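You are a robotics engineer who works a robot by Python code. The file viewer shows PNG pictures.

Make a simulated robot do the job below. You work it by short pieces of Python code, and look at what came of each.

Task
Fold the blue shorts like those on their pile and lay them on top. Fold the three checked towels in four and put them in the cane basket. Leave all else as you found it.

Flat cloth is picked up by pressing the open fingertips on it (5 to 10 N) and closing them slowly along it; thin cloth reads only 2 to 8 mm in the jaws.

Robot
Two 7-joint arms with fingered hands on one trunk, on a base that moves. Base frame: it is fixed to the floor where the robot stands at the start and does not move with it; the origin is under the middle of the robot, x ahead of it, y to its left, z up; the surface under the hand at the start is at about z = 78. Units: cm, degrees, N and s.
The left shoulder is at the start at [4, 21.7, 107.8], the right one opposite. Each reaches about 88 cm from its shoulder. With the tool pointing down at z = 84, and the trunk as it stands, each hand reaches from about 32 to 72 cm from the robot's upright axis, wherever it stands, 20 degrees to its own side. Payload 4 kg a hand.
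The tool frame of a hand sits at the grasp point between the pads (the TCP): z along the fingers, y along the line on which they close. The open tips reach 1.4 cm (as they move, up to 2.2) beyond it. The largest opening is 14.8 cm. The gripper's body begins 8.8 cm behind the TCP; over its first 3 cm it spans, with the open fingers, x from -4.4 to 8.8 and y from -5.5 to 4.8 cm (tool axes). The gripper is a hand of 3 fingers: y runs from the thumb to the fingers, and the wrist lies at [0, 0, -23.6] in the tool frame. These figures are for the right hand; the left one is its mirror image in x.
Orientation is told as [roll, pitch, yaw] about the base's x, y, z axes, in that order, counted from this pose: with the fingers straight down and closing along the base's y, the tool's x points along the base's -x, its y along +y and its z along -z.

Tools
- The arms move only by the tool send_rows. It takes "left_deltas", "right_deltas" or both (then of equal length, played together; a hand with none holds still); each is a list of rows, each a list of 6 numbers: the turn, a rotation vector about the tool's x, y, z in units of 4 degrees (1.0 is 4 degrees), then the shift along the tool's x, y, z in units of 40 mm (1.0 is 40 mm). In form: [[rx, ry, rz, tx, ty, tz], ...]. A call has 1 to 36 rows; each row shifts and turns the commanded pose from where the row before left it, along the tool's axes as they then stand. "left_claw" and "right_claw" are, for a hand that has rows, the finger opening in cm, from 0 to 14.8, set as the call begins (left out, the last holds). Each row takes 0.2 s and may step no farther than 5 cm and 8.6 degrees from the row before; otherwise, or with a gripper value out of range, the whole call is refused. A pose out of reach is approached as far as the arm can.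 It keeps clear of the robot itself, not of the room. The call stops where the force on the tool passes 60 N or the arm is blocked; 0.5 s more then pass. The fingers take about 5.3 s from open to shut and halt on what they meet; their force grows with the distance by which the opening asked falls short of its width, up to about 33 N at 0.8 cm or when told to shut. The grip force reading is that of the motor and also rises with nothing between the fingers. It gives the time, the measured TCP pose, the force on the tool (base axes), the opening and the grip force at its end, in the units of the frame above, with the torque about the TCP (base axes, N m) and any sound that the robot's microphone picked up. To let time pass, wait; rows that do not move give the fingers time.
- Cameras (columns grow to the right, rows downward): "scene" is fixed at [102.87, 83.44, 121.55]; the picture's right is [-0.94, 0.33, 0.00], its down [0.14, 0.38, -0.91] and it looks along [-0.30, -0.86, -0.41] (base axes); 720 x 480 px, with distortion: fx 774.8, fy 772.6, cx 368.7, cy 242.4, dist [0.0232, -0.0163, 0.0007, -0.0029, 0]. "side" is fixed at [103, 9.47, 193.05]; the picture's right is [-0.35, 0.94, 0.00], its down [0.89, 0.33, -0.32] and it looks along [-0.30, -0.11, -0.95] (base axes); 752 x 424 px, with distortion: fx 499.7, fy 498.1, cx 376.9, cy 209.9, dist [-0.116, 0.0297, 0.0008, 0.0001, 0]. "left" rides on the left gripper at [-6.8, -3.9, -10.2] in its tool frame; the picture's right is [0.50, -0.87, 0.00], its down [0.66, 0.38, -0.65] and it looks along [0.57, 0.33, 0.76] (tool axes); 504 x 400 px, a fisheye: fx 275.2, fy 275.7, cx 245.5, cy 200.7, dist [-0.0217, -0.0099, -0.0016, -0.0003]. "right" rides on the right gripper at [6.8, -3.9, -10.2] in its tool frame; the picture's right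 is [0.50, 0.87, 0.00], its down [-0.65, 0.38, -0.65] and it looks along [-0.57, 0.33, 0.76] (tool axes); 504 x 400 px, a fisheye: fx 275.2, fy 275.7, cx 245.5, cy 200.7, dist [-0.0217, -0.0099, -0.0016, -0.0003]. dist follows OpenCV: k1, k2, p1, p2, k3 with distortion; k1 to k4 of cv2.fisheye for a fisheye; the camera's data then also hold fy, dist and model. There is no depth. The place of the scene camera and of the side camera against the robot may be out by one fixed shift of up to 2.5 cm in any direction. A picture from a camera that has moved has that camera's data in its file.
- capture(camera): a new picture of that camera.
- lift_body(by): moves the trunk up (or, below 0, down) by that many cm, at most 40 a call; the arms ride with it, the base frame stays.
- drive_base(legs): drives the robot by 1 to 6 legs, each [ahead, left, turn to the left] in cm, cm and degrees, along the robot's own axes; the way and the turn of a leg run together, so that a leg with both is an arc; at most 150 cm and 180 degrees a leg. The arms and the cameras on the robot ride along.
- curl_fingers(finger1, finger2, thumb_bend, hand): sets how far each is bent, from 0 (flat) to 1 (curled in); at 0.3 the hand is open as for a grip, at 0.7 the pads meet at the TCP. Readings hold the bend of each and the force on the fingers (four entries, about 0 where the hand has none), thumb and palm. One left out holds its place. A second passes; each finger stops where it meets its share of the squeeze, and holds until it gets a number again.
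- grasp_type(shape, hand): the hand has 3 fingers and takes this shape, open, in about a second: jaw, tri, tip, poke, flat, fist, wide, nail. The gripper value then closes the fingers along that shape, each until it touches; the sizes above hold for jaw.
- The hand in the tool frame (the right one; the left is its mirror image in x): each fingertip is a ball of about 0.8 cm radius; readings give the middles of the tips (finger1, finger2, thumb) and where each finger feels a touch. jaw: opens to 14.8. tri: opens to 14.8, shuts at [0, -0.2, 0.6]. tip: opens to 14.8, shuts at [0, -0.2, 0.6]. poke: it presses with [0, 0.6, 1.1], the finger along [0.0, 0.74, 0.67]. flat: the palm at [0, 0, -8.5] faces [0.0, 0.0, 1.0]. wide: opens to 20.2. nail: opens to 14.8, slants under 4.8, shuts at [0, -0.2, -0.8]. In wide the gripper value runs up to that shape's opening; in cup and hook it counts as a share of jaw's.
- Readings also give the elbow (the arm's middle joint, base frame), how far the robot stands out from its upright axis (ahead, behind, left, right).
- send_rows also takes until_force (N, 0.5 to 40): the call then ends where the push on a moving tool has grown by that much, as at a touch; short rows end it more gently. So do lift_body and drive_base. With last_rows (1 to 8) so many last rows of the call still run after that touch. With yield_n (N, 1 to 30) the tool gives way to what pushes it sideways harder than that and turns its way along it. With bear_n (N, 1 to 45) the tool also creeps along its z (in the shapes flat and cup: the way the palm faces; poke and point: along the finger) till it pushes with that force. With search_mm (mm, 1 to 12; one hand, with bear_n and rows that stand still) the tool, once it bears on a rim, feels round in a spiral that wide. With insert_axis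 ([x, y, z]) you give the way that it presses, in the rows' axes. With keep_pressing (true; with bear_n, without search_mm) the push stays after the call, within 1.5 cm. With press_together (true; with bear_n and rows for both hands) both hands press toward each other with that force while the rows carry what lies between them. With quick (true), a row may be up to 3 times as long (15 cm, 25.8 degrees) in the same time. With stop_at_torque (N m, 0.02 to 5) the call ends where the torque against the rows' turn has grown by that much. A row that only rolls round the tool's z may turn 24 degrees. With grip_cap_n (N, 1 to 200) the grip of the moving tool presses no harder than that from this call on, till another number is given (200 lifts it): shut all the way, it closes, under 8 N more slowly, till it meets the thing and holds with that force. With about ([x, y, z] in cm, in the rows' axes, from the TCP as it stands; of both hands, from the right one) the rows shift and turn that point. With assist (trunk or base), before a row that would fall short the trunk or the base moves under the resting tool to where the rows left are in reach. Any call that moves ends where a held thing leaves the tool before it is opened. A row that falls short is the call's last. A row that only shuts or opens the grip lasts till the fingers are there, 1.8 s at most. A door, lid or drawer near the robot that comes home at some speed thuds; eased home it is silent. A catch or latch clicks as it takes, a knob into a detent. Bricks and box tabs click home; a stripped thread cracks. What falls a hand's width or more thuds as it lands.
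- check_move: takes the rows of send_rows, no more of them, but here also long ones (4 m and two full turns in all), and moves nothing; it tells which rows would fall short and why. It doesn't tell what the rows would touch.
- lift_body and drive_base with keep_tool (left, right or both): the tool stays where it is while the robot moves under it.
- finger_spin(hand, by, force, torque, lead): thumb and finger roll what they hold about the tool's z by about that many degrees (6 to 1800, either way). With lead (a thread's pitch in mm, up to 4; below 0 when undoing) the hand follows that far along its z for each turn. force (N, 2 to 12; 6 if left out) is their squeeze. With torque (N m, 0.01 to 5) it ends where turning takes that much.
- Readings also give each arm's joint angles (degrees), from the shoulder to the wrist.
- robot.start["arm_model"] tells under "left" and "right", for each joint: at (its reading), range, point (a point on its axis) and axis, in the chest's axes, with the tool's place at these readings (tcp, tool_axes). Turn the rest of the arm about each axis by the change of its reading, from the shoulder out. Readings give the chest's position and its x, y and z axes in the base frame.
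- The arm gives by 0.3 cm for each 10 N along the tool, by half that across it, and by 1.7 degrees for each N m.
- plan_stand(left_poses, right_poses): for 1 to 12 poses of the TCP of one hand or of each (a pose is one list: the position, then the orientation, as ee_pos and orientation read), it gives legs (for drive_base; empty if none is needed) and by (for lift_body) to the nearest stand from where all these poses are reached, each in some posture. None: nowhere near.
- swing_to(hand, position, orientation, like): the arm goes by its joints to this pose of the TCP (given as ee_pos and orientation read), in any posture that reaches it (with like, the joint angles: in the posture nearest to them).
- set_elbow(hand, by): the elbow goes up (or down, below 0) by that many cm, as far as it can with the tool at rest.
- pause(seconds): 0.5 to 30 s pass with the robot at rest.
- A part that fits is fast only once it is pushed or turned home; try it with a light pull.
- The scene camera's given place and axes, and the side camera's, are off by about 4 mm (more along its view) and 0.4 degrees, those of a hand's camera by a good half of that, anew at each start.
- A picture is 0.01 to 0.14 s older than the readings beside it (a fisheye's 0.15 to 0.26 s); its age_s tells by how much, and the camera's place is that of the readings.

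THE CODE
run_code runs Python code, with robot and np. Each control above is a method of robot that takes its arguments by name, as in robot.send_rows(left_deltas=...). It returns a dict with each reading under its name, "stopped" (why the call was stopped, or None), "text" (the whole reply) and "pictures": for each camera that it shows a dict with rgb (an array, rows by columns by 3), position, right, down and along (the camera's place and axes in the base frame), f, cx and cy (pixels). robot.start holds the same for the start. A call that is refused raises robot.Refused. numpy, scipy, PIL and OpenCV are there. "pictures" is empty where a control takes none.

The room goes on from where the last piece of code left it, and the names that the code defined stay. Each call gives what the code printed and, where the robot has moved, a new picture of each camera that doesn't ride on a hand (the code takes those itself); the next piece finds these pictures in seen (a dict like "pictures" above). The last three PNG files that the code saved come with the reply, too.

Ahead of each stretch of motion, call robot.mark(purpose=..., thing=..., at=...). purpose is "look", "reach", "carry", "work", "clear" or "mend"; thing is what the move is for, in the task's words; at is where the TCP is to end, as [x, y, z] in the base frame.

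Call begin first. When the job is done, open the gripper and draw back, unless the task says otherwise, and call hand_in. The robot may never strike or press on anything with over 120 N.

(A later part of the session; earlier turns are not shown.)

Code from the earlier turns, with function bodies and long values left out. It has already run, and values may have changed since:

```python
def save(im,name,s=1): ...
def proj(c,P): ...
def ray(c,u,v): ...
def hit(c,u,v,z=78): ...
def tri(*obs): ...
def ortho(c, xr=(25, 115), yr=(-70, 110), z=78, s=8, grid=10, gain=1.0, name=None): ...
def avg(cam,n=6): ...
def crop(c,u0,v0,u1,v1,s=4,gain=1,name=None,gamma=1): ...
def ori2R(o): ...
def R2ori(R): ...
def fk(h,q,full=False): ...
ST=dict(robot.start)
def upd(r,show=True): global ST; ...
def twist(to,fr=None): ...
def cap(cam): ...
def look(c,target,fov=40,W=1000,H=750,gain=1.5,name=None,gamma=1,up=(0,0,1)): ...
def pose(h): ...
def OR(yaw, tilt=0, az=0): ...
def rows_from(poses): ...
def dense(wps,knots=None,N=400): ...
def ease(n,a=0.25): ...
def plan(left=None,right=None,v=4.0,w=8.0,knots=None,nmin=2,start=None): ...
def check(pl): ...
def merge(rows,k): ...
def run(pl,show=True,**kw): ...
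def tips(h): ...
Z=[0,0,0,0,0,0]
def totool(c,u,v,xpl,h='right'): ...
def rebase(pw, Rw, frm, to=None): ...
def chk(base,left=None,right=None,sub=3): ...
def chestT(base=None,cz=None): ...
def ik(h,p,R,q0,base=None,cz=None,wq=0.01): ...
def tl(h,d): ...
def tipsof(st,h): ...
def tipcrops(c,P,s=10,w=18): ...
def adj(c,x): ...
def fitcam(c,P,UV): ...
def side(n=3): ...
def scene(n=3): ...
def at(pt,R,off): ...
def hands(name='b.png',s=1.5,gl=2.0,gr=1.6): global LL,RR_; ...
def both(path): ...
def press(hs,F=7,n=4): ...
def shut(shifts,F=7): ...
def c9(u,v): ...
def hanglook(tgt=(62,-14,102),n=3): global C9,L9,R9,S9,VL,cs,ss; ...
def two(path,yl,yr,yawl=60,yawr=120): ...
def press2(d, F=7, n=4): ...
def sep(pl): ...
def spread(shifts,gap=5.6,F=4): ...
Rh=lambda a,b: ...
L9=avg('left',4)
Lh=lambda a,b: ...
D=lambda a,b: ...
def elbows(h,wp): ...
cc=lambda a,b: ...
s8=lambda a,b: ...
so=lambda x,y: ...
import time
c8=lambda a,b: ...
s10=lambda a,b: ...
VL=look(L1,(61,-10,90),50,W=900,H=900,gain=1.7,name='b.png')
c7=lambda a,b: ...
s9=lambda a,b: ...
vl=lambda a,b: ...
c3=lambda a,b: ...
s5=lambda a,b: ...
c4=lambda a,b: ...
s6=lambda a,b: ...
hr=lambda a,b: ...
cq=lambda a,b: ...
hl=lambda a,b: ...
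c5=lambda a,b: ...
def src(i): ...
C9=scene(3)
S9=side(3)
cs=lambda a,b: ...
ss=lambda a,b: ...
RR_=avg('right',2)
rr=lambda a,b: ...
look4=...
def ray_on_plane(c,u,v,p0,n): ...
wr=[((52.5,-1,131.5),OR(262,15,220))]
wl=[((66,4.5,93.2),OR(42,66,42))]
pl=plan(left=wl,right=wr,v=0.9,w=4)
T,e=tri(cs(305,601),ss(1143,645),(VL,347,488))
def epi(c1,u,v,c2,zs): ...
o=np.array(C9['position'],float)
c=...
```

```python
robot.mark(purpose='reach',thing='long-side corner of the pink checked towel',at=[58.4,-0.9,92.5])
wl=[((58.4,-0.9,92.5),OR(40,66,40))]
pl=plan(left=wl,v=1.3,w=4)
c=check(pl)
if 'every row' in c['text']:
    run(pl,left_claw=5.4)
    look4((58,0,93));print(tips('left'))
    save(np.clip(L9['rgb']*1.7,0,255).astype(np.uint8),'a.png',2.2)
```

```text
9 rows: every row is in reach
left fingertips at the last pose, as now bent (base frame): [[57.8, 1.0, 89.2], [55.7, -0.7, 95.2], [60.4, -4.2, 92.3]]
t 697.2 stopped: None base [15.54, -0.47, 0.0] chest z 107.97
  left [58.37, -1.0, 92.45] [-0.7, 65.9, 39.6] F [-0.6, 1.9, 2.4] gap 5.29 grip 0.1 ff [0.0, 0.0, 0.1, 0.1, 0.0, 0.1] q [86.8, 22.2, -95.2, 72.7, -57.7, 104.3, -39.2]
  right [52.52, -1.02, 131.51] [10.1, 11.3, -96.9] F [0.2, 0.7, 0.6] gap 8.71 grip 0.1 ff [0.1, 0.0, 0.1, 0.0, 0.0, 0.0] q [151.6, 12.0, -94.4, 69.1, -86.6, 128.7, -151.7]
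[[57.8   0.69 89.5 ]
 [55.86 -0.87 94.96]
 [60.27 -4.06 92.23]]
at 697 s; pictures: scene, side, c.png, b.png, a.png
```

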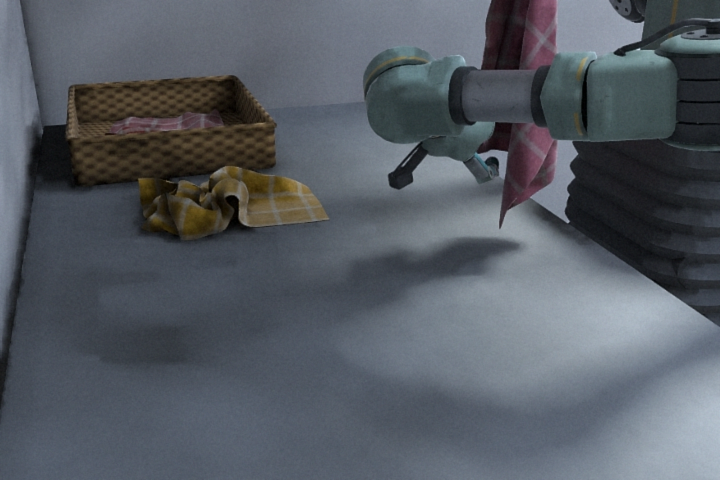

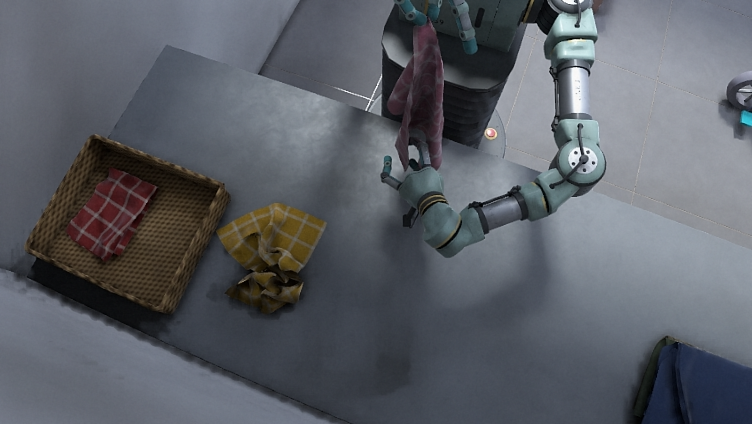

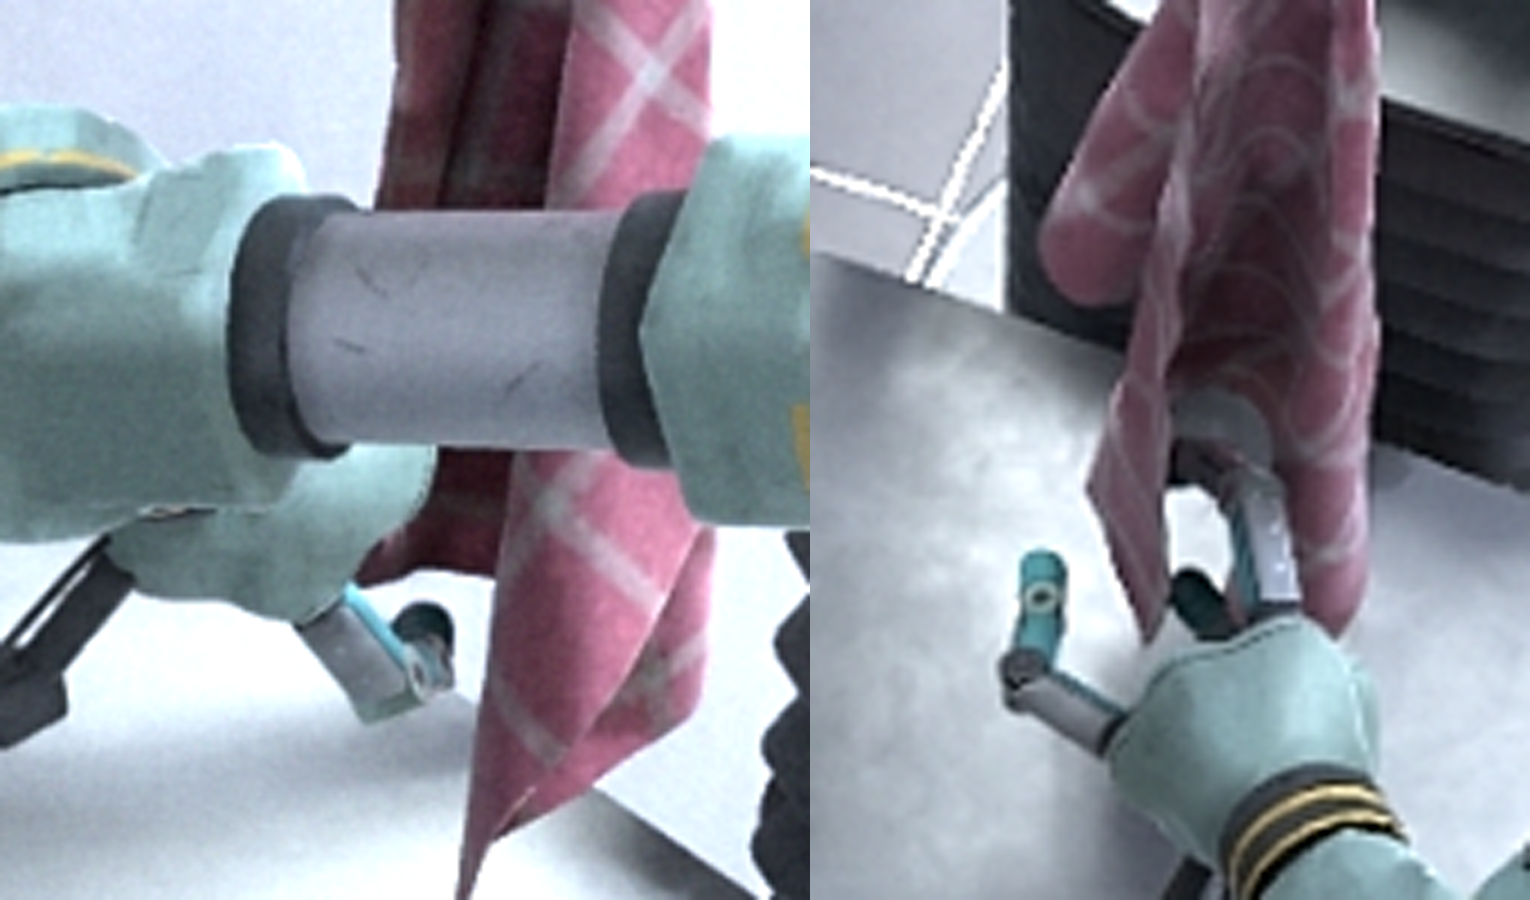

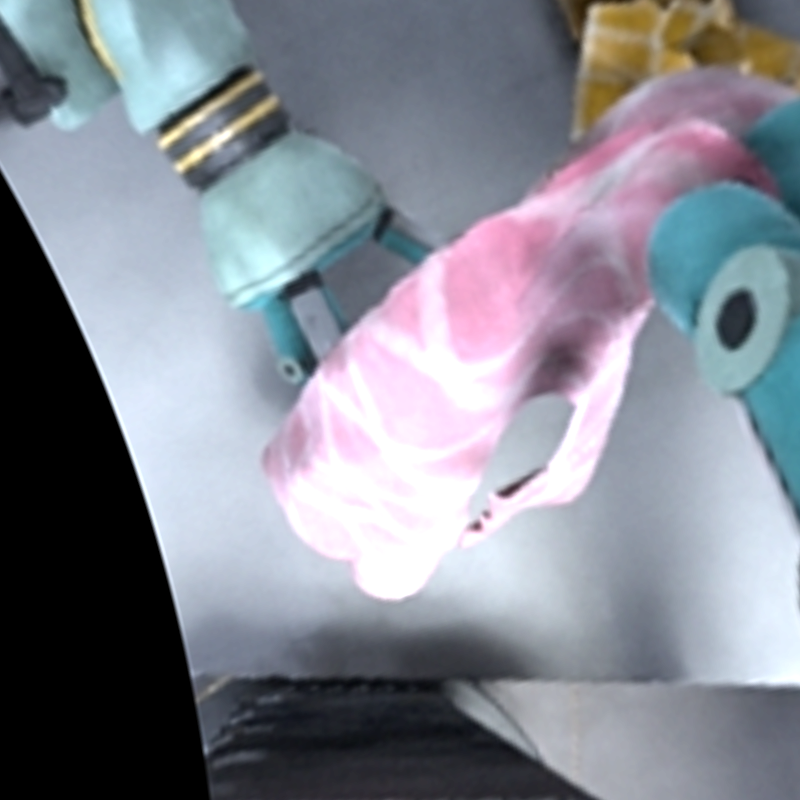

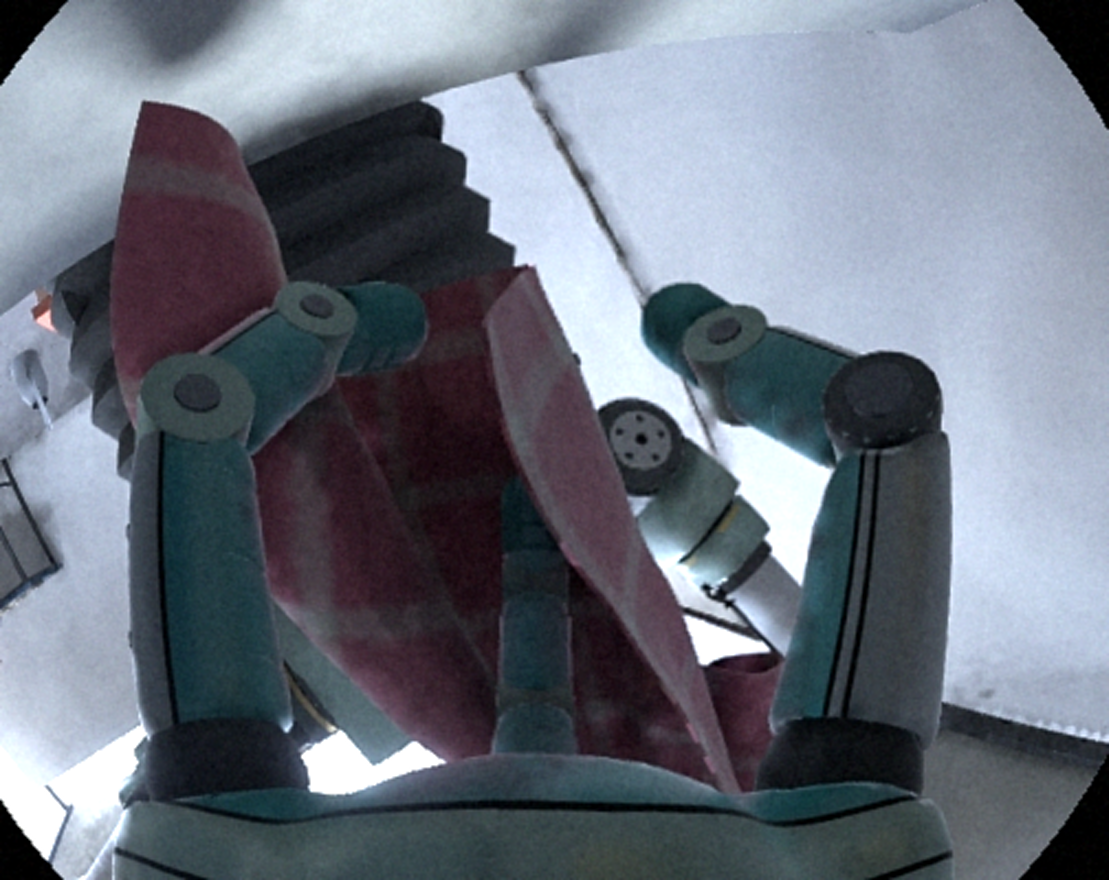

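```python
r=upd(robot.send_rows(left_deltas=[Z]*12,left_claw=0))
print(ST['left_fingertips'])
look4((58,0,93))
save(np.clip(L9['rgb']*1.7,0,255).astype(np.uint8),'a.png',2.2)
```

```text
t 702.0 stopped: None base [15.54, -0.47, 0.0] chest z 107.97
  left [58.35, -1.02, 92.45] [-0.5, 65.9, 39.7] F [-1.0, 1.4, 2.6] gap 0.0 grip 33.4 ff [0.1, 0.0, 0.0, 0.1, 0.0, 0.0] q [86.8, 22.2, -95.2, 72.7, -57.7, 104.3, -39.1]
  right [52.52, -1.03, 131.51] [10.1, 11.4, -96.9] F [-0.1, 0.0, 0.2] gap 8.71 grip 0.1 ff [0.0, 0.1, 0.0, 0.0, 0.0, 0.0] q [151.6, 12.0, -94.4, 69.1, -86.6, 128.7, -151.7]
[[-0.18, 0.96, 0.49], [0.73, 0.51, 0.62], [0.01, -0.31, 0.56]]
at 702 s; pictures: scene, side, c.png, b.png, a.png
```

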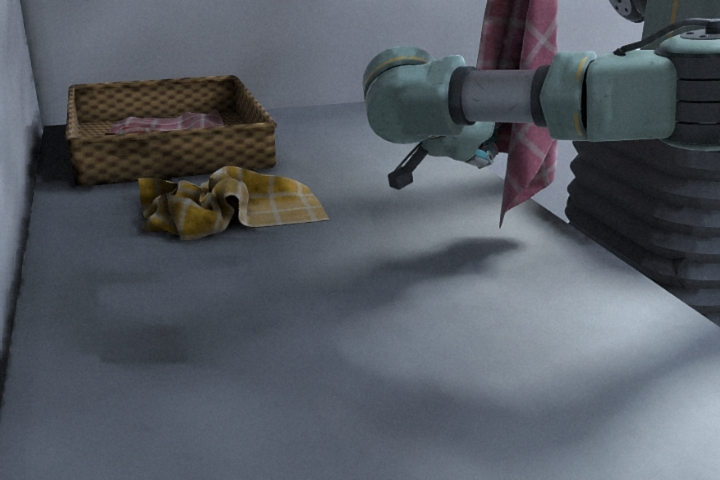

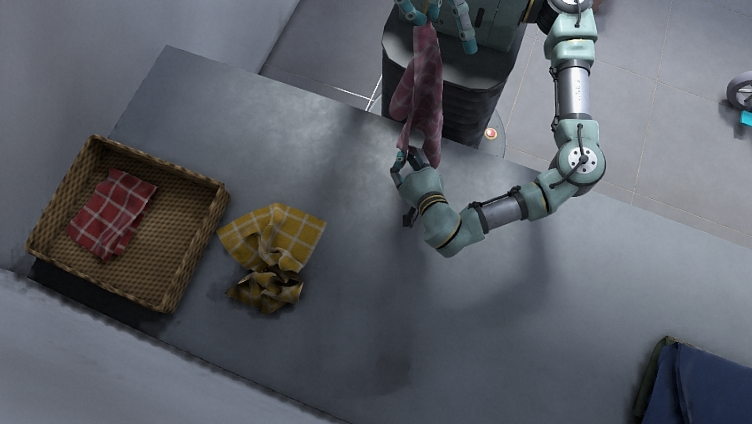

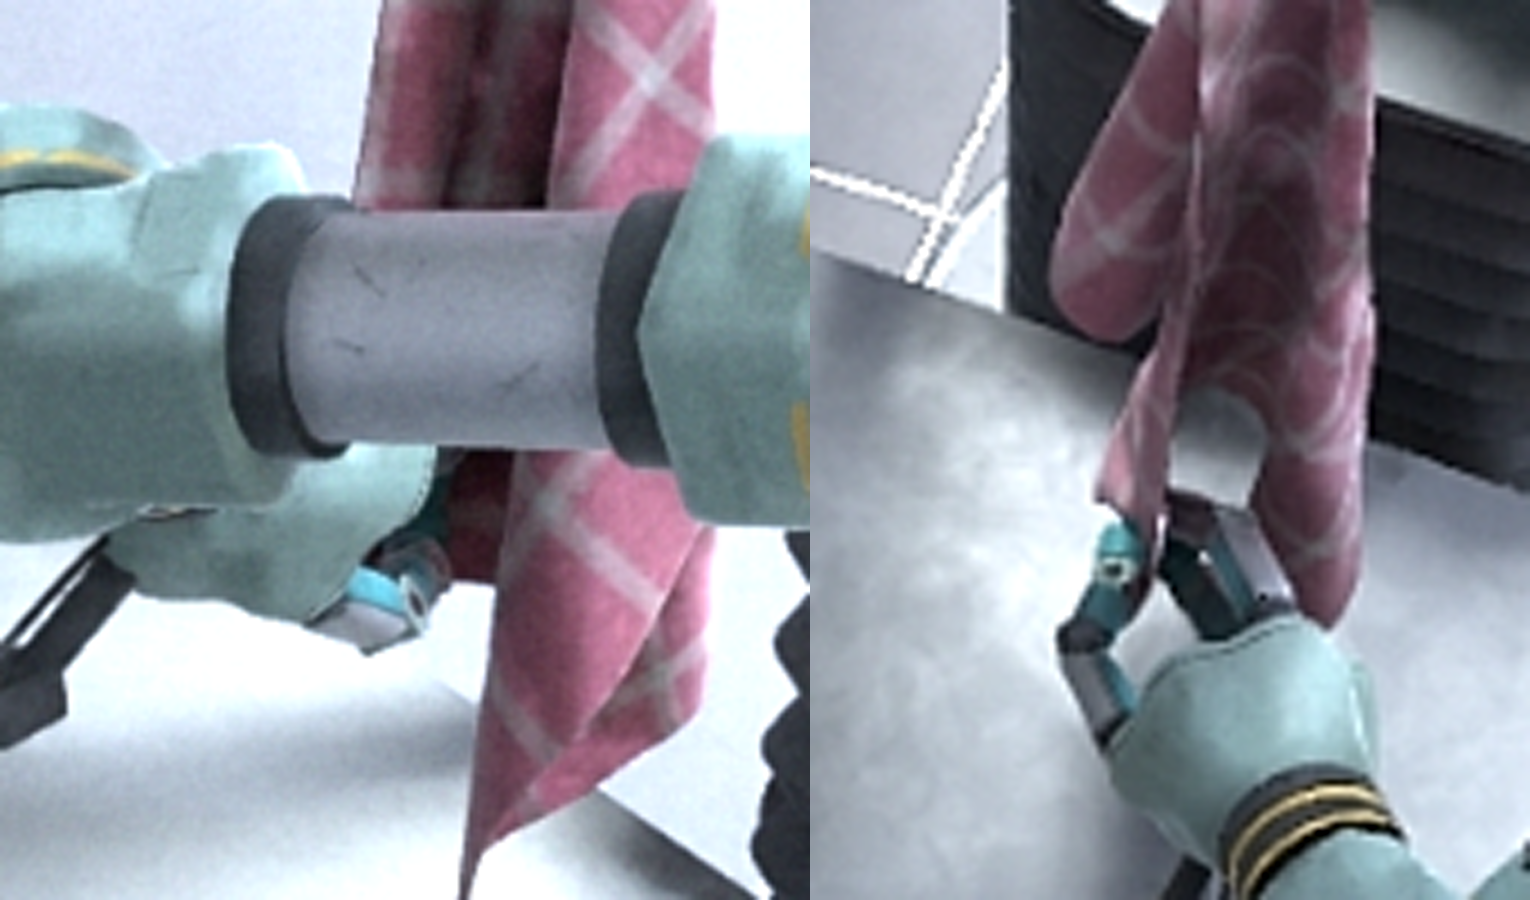

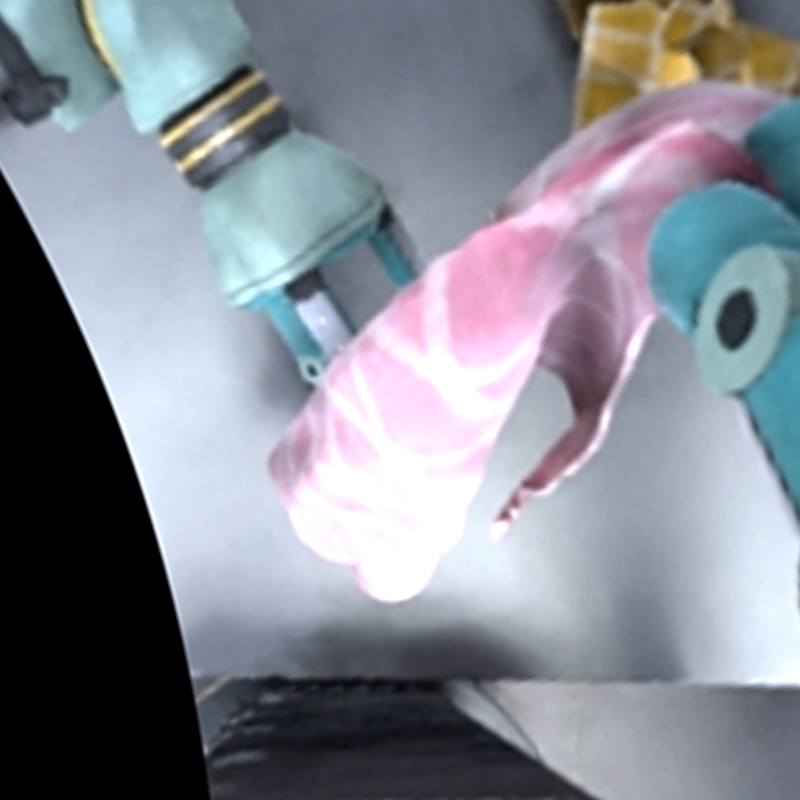

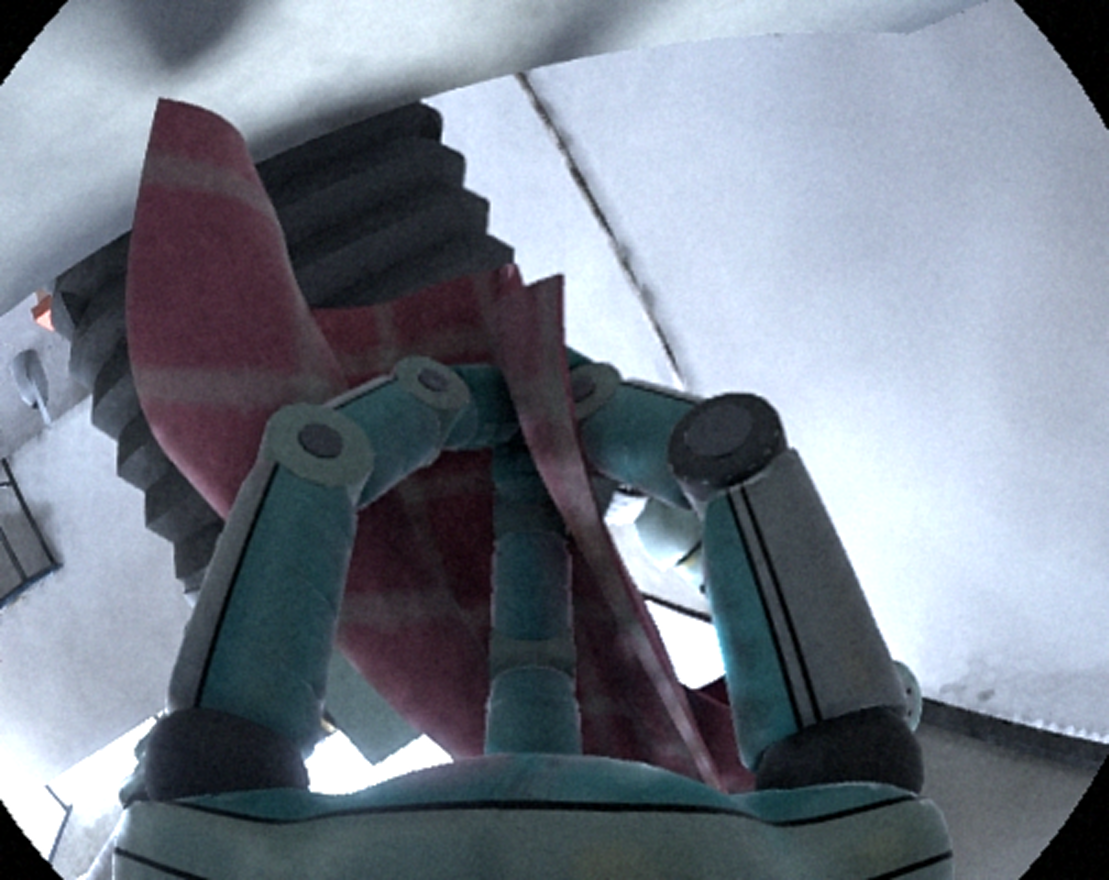

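```python
wr=[((53,-3.5,128.5),OR(263,15,230)),((55,-6.5,120),OR(266,15,250)),((56,-7,111),OR(268,15,270))]
wl=[((62,8,96.5),OR(56,52,56)),((60,22,103),OR(76,30,76)),((56,30.5,111),OR(90,12,90))]
pl=plan(left=wl,right=wr,v=2.4,w=5)
c=check(pl);print(sep(pl).round(1));elbows('right',wr)
if 'every row' in c['text'] and sep(pl).max()<39.7:
    robot.mark(purpose='work',thing='pink checked towel (first fold)',at=[56,30.5,111])
    run(pl)
    time.sleep(2.2)
    C=scene(2);S=side(2)
    crop(C,400,0,720,330,3,1.7,'c.png');crop(S,340,70,590,230,5,1.7,'a.png');hands(gl=1.3,gr=1.5)
```

```text
21 rows: every row is in reach
left fingertips at the last pose, as now bent (base frame): [[55.2, 30.6, 110.5], [55.6, 29.7, 110.6], [56.4, 30.4, 110.4]]
right fingertips at the last pose, as now bent (base frame): [[61.4, 1.0, 113.5], [56.8, -7.9, 110.3], [55.5, -6.9, 110.7]]
[39.1 38.5 37.6 36.6 35.4 34.3 33.4 32.6 32.1 31.8 31.8 32.  32.3 32.8 33.3 34.  34.9 35.8 36.6 37.2 37.5]
[ 53.   -3.5 128.5] err 0.00 elbow [ 39.1 -30.6 137.9]
[ 55.   -6.5 120. ] err 0.00 elbow [ 43.  -36.3 132.5]
[ 56  -7 111] err 0.00 elbow [ 46.3 -38.5 127.2]
t 707.1 stopped: None base [15.54, -0.47, 0.0] chest z 107.93
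  left [56.08, 30.61, 110.96] [0.2, 11.9, 90.1] F [0.3, 0.6, -0.4] gap 0.0 grip 32.8 ff [0.0, 0.1, 0.1, 0.0, 0.0, 0.1] q [140.8, 57.4, -111.4, 99.1, -94.7, 124.2, 0.0]
  right [56.1, -6.97, 111.07] [-0.1, 14.9, -91.9] F [-1.1, 1.1, 0.9] gap 8.71 grip 0.0 ff [0.1, 0.0, 0.1, 0.0, 0.0, 0.0] q [125.7, 31.5, -89.5, 103.4, -85.0, 104.3, -135.3]
at 708 s; pictures: scene, side, c.png, a.png, b.png
```

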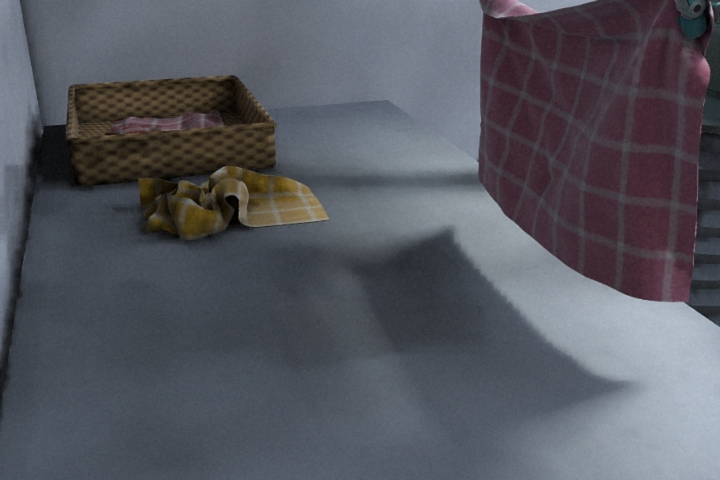

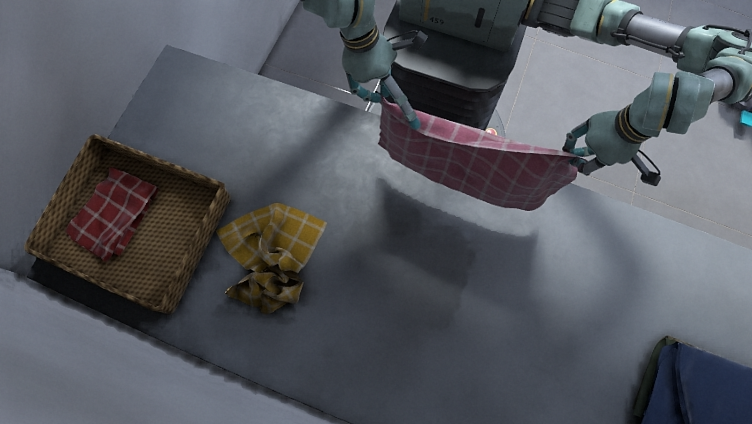

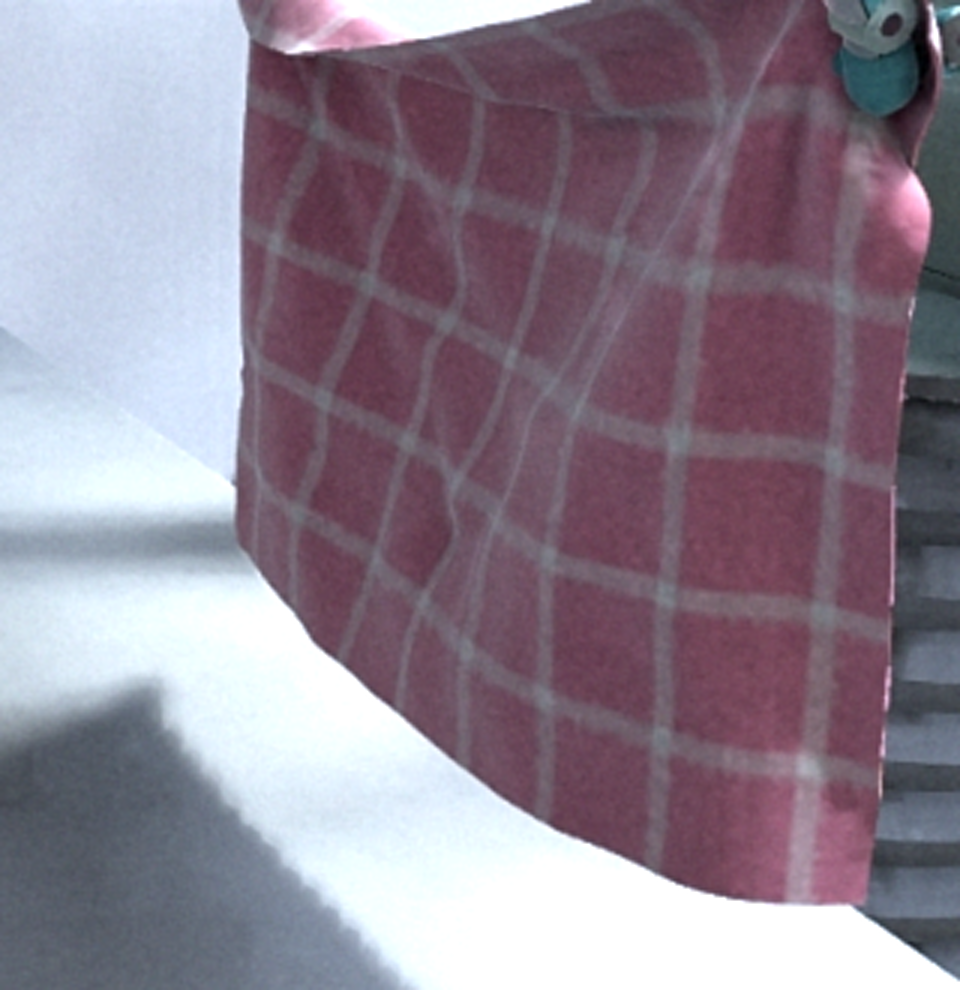

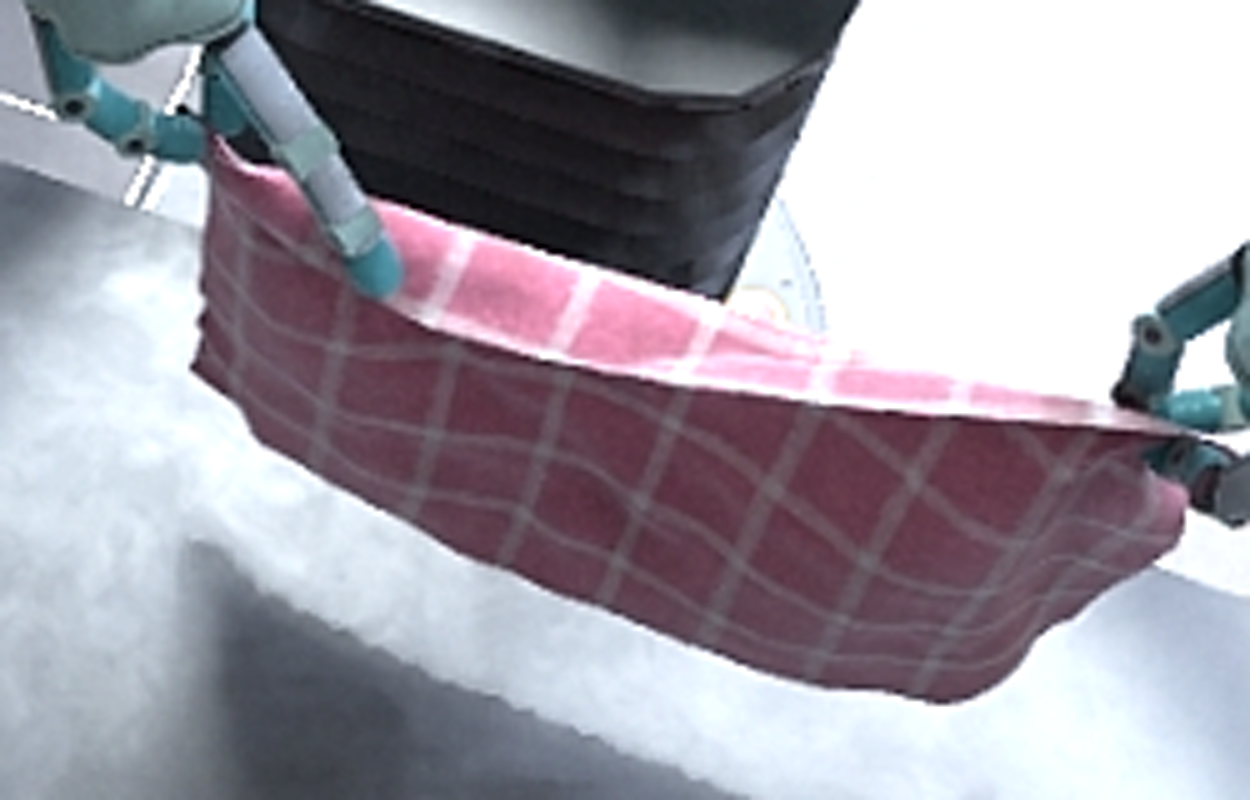

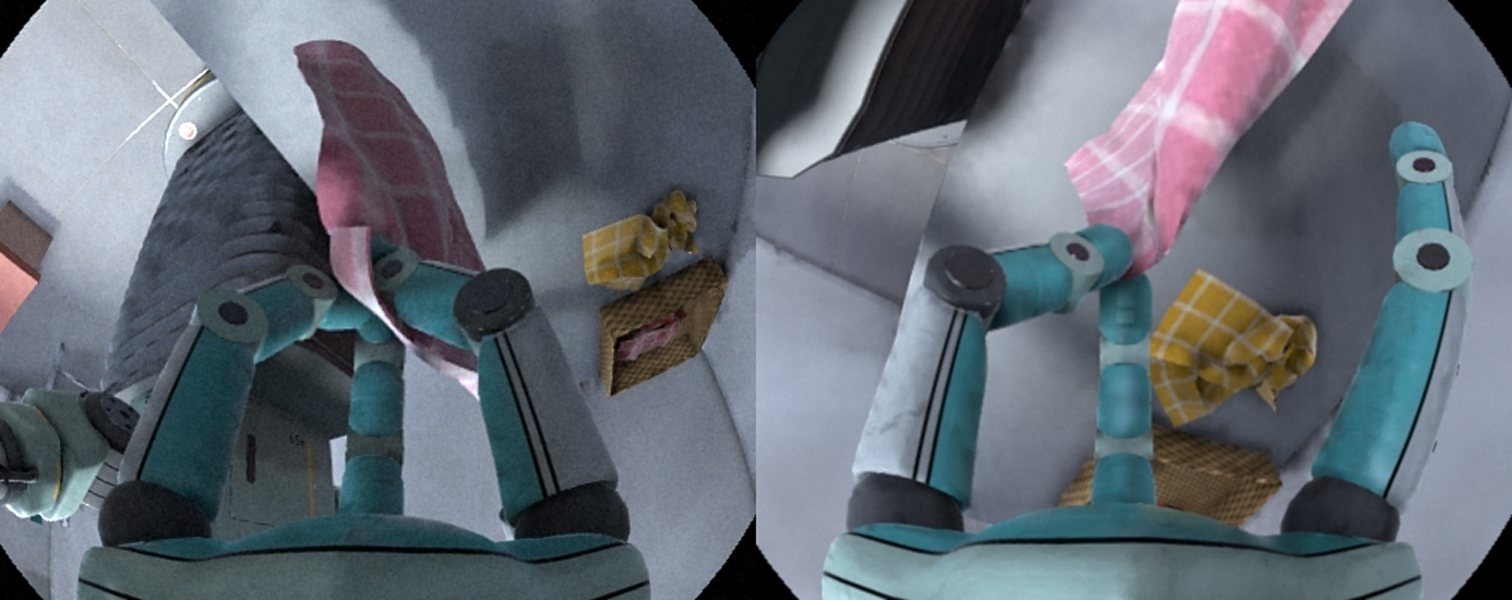

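```python
c3=lambda a,b:(C,400+(a+.5)/3-.5,(b+.5)/3-.5)
s5=lambda a,b:(S,340+(a+.5)/5-.5,70+(b+.5)/5-.5)
ll=lambda a,b:(LL,(a+.5)/1.5-.5,(b+.5)/1.5-.5)
rr=lambda a,b:(RR_,(a-756+.5)/1.5-.5,(b+.5)/1.5-.5)
print('left low corner',tri(c3(865,905),ll(294,47)))
print('right low corner',tri(s5(192,367),rr(1064,165)))
print('left bulge',tri(c3(690,890),s5(945,703)))
print('top edge',tri(c3(290,52),s5(420,318)))
print('left tip',tri(ll(331,228),s5(1200,437)))
```

```text
left low corner (array([53.14, 32.48, 84.85]), [0.12205344854074515, 0.12205344854074004])
right low corner (array([54.3 , -8.42, 85.62]), [0.175278530894989, 0.17527853089499476])
left bulge (array([57.73, 29.64, 84.81]), [0.03343156070799884, 0.033431560708004224])
top edge (array([ 59.36,   2.45, 107.45]), [0.016764341729682254, 0.01676434172969239])
left tip (array([ 54.95,  31.52, 109.24]), [0.41952298681126254, 0.41952298681127775])
at 708 s; pictures: none, as the robot has not moved
```

```python
path=[(56.5,105.2),(60,103.3),(65.8,100.7),(71.5,96),(75.5,91.3)]
wl=[((x,31.2,z),OR(92,12,90)) for (x,z) in path]
wr=[((x,-7.4,z-0.4),OR(268,15,270)) for (x,z) in path]
pl=plan(left=wl,right=wr,v=1.8,w=4)
c=check(pl);print(sep(pl).round(1))
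if 'every row' in c['text']:
    robot.mark(purpose='work',thing='pink checked towel (first fold)',at=[75.5,31.2,91.3])
    run(pl)
    C=scene(2);S=side(3)
    ortho(S,(48,90),(-20,42),z=78.2,s=16,grid=5,gain=1.5,name='a.png');hands(gl=1.4,gr=1.5)
    crop(C,300,120,680,420,3,1.6,'c.png')
```

```text
24 rows: every row is in reach
left fingertips at the last pose, as now bent (base frame): [[74.8, 30.3, 91.5], [75.7, 29.8, 91.1], [75.8, 30.9, 90.9]]
right fingertips at the last pose, as now bent (base frame): [[80.8, 0.6, 93.3], [76.1, -8.4, 90.1], [74.9, -7.4, 90.4]]
[37.7 37.8 38.  38.3 38.5 38.6 38.6 38.6 38.6 38.6 38.6 38.6 38.6 38.6 38.6 38.6 38.6 38.6 38.6 38.6 38.6 38.6 38.6 38.6]
t 713.7 stopped: None base [15.54, -0.47, 0.0] chest z 107.83
  left [75.61, 31.0, 91.41] [0.2, 12.1, 91.8] F [0.4, 0.5, 0.1] gap 0.0 grip 32.6 ff [0.1, 0.1, 0.1, 0.0, 0.0, 0.0] q [107.6, 41.0, -112.0, 65.1, -92.6, 98.3, -8.5]
  right [75.45, -7.51, 90.8] [-0.7, 15.0, -92.0] F [-1.1, 0.5, 0.4] gap 8.71 grip 0.0 ff [0.0, 0.0, 0.0, 0.0, 0.0, 0.1] q [102.2, 21.1, -101.7, 70.7, -93.4, 90.4, -158.2]
at 714 s; pictures: scene, side, a.png, b.png, c.png
```

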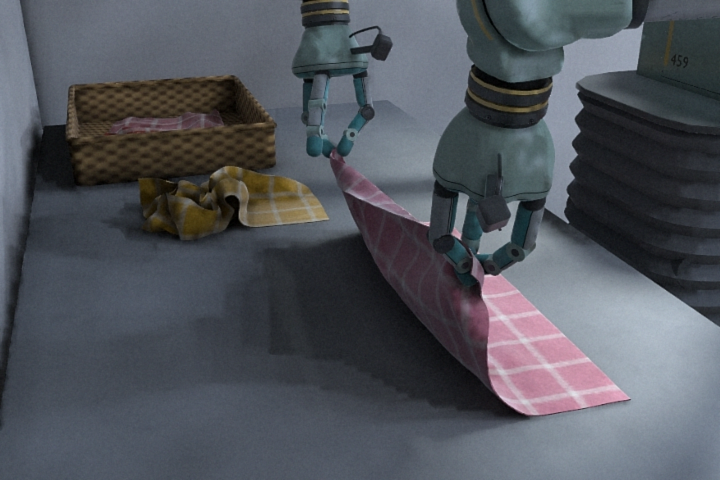

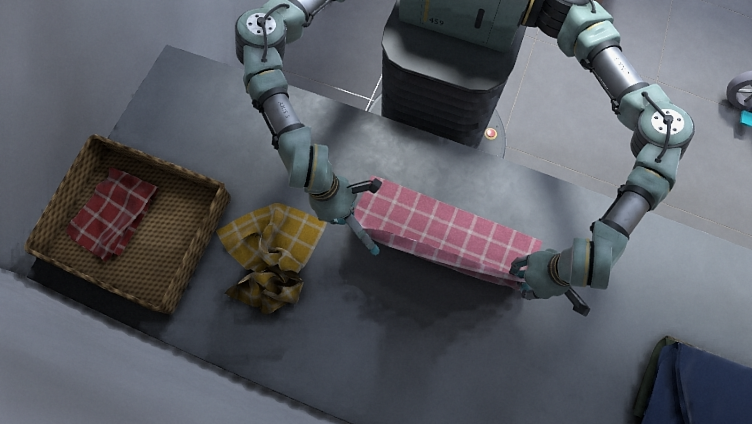

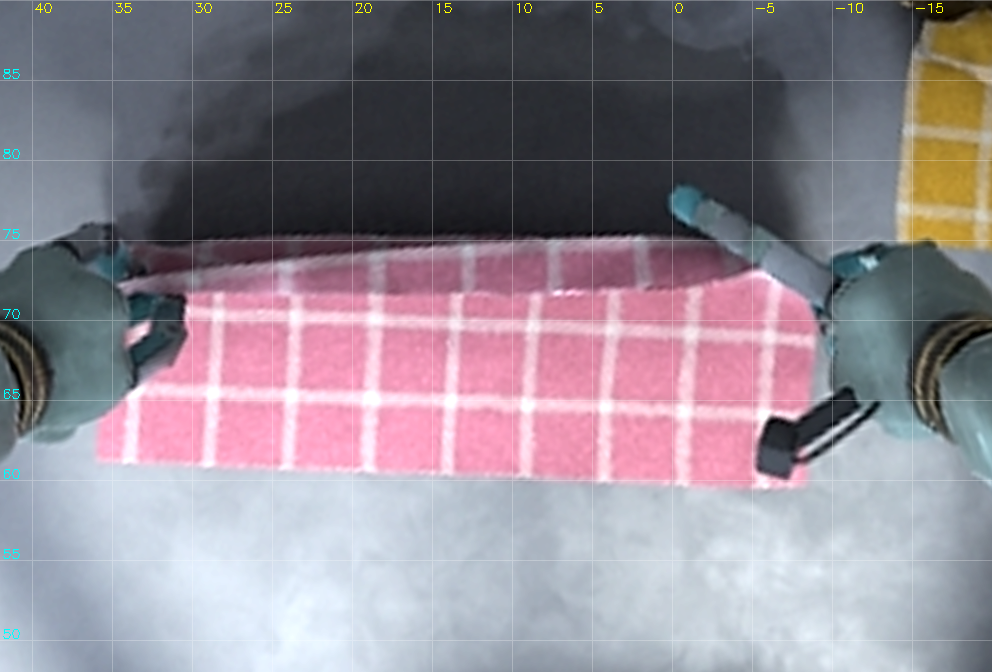

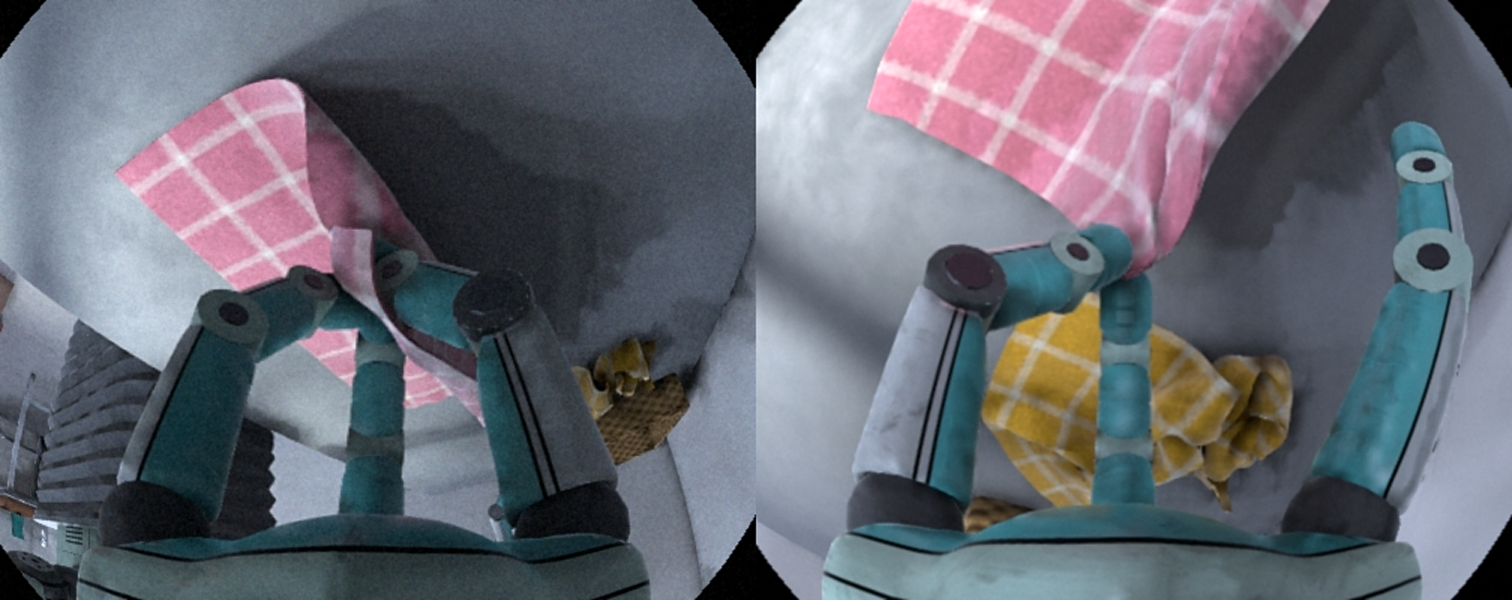

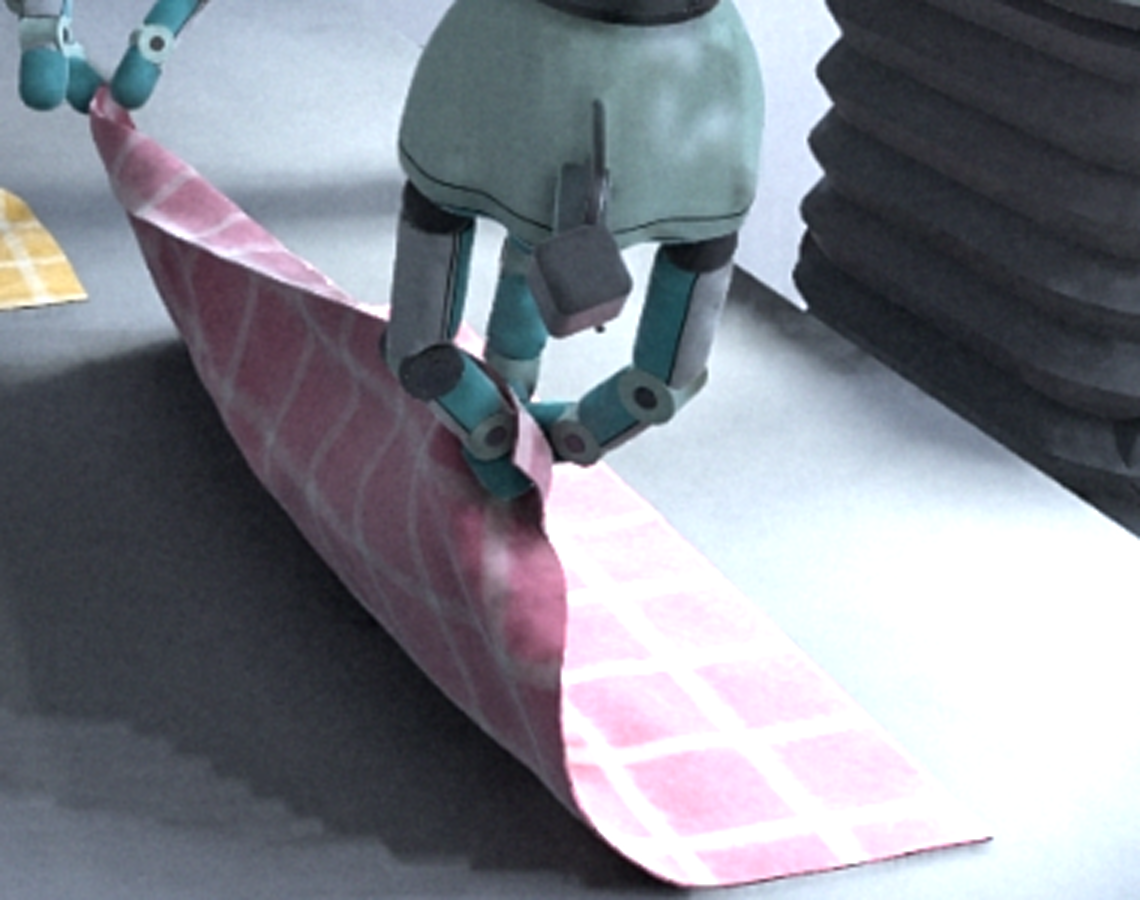

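```python
CL=hit(*ll(116,173),78.25);CR=hit(*rr(867,110),78.25);print(CL,CR,hit(*c3(0,0),78.2)[:0],hit(C,300+990/3,120+838/3,78.25),np.linalg.norm(CL-CR))
ax=(CL-CR)/np.linalg.norm(CL-CR);nx=np.array([ax[1],-ax[0],0])
mid=(CL+CR)/2
PL=mid+ax*19.5+nx*2.6;PR=mid-ax*19.4+nx*2.9;print(PL,PR)
wl=[((PL[0]+7.2,31.9,87.8),OR(92,17,120)),((PL[0]+2.2,PL[1]-0.3,83.9),OR(92,26,145)),((PL[0],PL[1],81.4),OR(92,32,155))]
wr=[((PR[0]+7.6,-6.8,87.3),OR(268,19,245)),((PR[0]+2.3,PR[1]-0.2,83.6),OR(268,27,220)),((PR[0],PR[1],81.2),OR(268,32,210))]
pl=plan(left=wl,right=wr,v=1.5,w=4)
c=check(pl);print(sep(pl).round(1))
if 'every row' in c['text'] and sep(pl).max()<39.2 and abs(CL[0]-61.2)<1 and abs(CR[0]-59.6)<1:
    robot.mark(purpose='work',thing='pink checked towel (first fold)',at=[float(PL[0]),float(PL[1]),81.4])
    run(pl)
    C=scene(2);S=side(3)
    ortho(S,(48,90),(-20,42),z=78.2,s=16,grid=5,gain=1.4,name='a.png');hands(gl=1.3,gr=1.3)
    crop(C,300,140,680,440,3,1.3,'c.png')
```

```text
[61.17 35.96 78.25] [59.71 -8.06 78.25] [] [61.63 36.3  78.25] 44.05278770454535
[63.68 33.35 78.25] [62.7  -5.54 78.25]
15 rows: every row is in reach
left fingertips at the last pose, as now bent (base frame): [[62.9, 32.5, 81.2], [64.0, 32.2, 81.3], [64.0, 33.2, 81.1]]
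right fingertips at the last pose, as now bent (base frame): [[66.7, 2.2, 86.1], [63.6, -6.4, 80.8], [62.4, -5.3, 80.6]]
[38.5 38.6 38.6 38.7 38.7 38.8 38.8 38.8 38.8 38.8 38.8 38.9 38.9 38.9 38.9]
t 718.2 stopped: None base [15.54, -0.47, 0.0] chest z 107.83
  left [63.68, 33.38, 81.42] [-29.1, 14.0, 88.1] F [1.5, -0.4, -1.0] gap 0.0 grip 33.0 ff [0.0, 0.0, 0.1, 0.0, 0.0, 0.0] q [94.2, 76.3, -107.8, 121.9, -126.1, 56.4, 39.6]
  right [62.72, -5.45, 81.22] [27.8, 16.3, -88.1] F [-0.7, 1.4, 1.4] gap 8.71 grip 0.1 ff [0.0, 0.1, 0.1, 0.1, 0.0, 0.0] q [93.6, 31.4, -108.6, 128.9, -153.0, 77.9, -90.4]
at 719 s; pictures: scene, side, a.png, b.png, c.png
```

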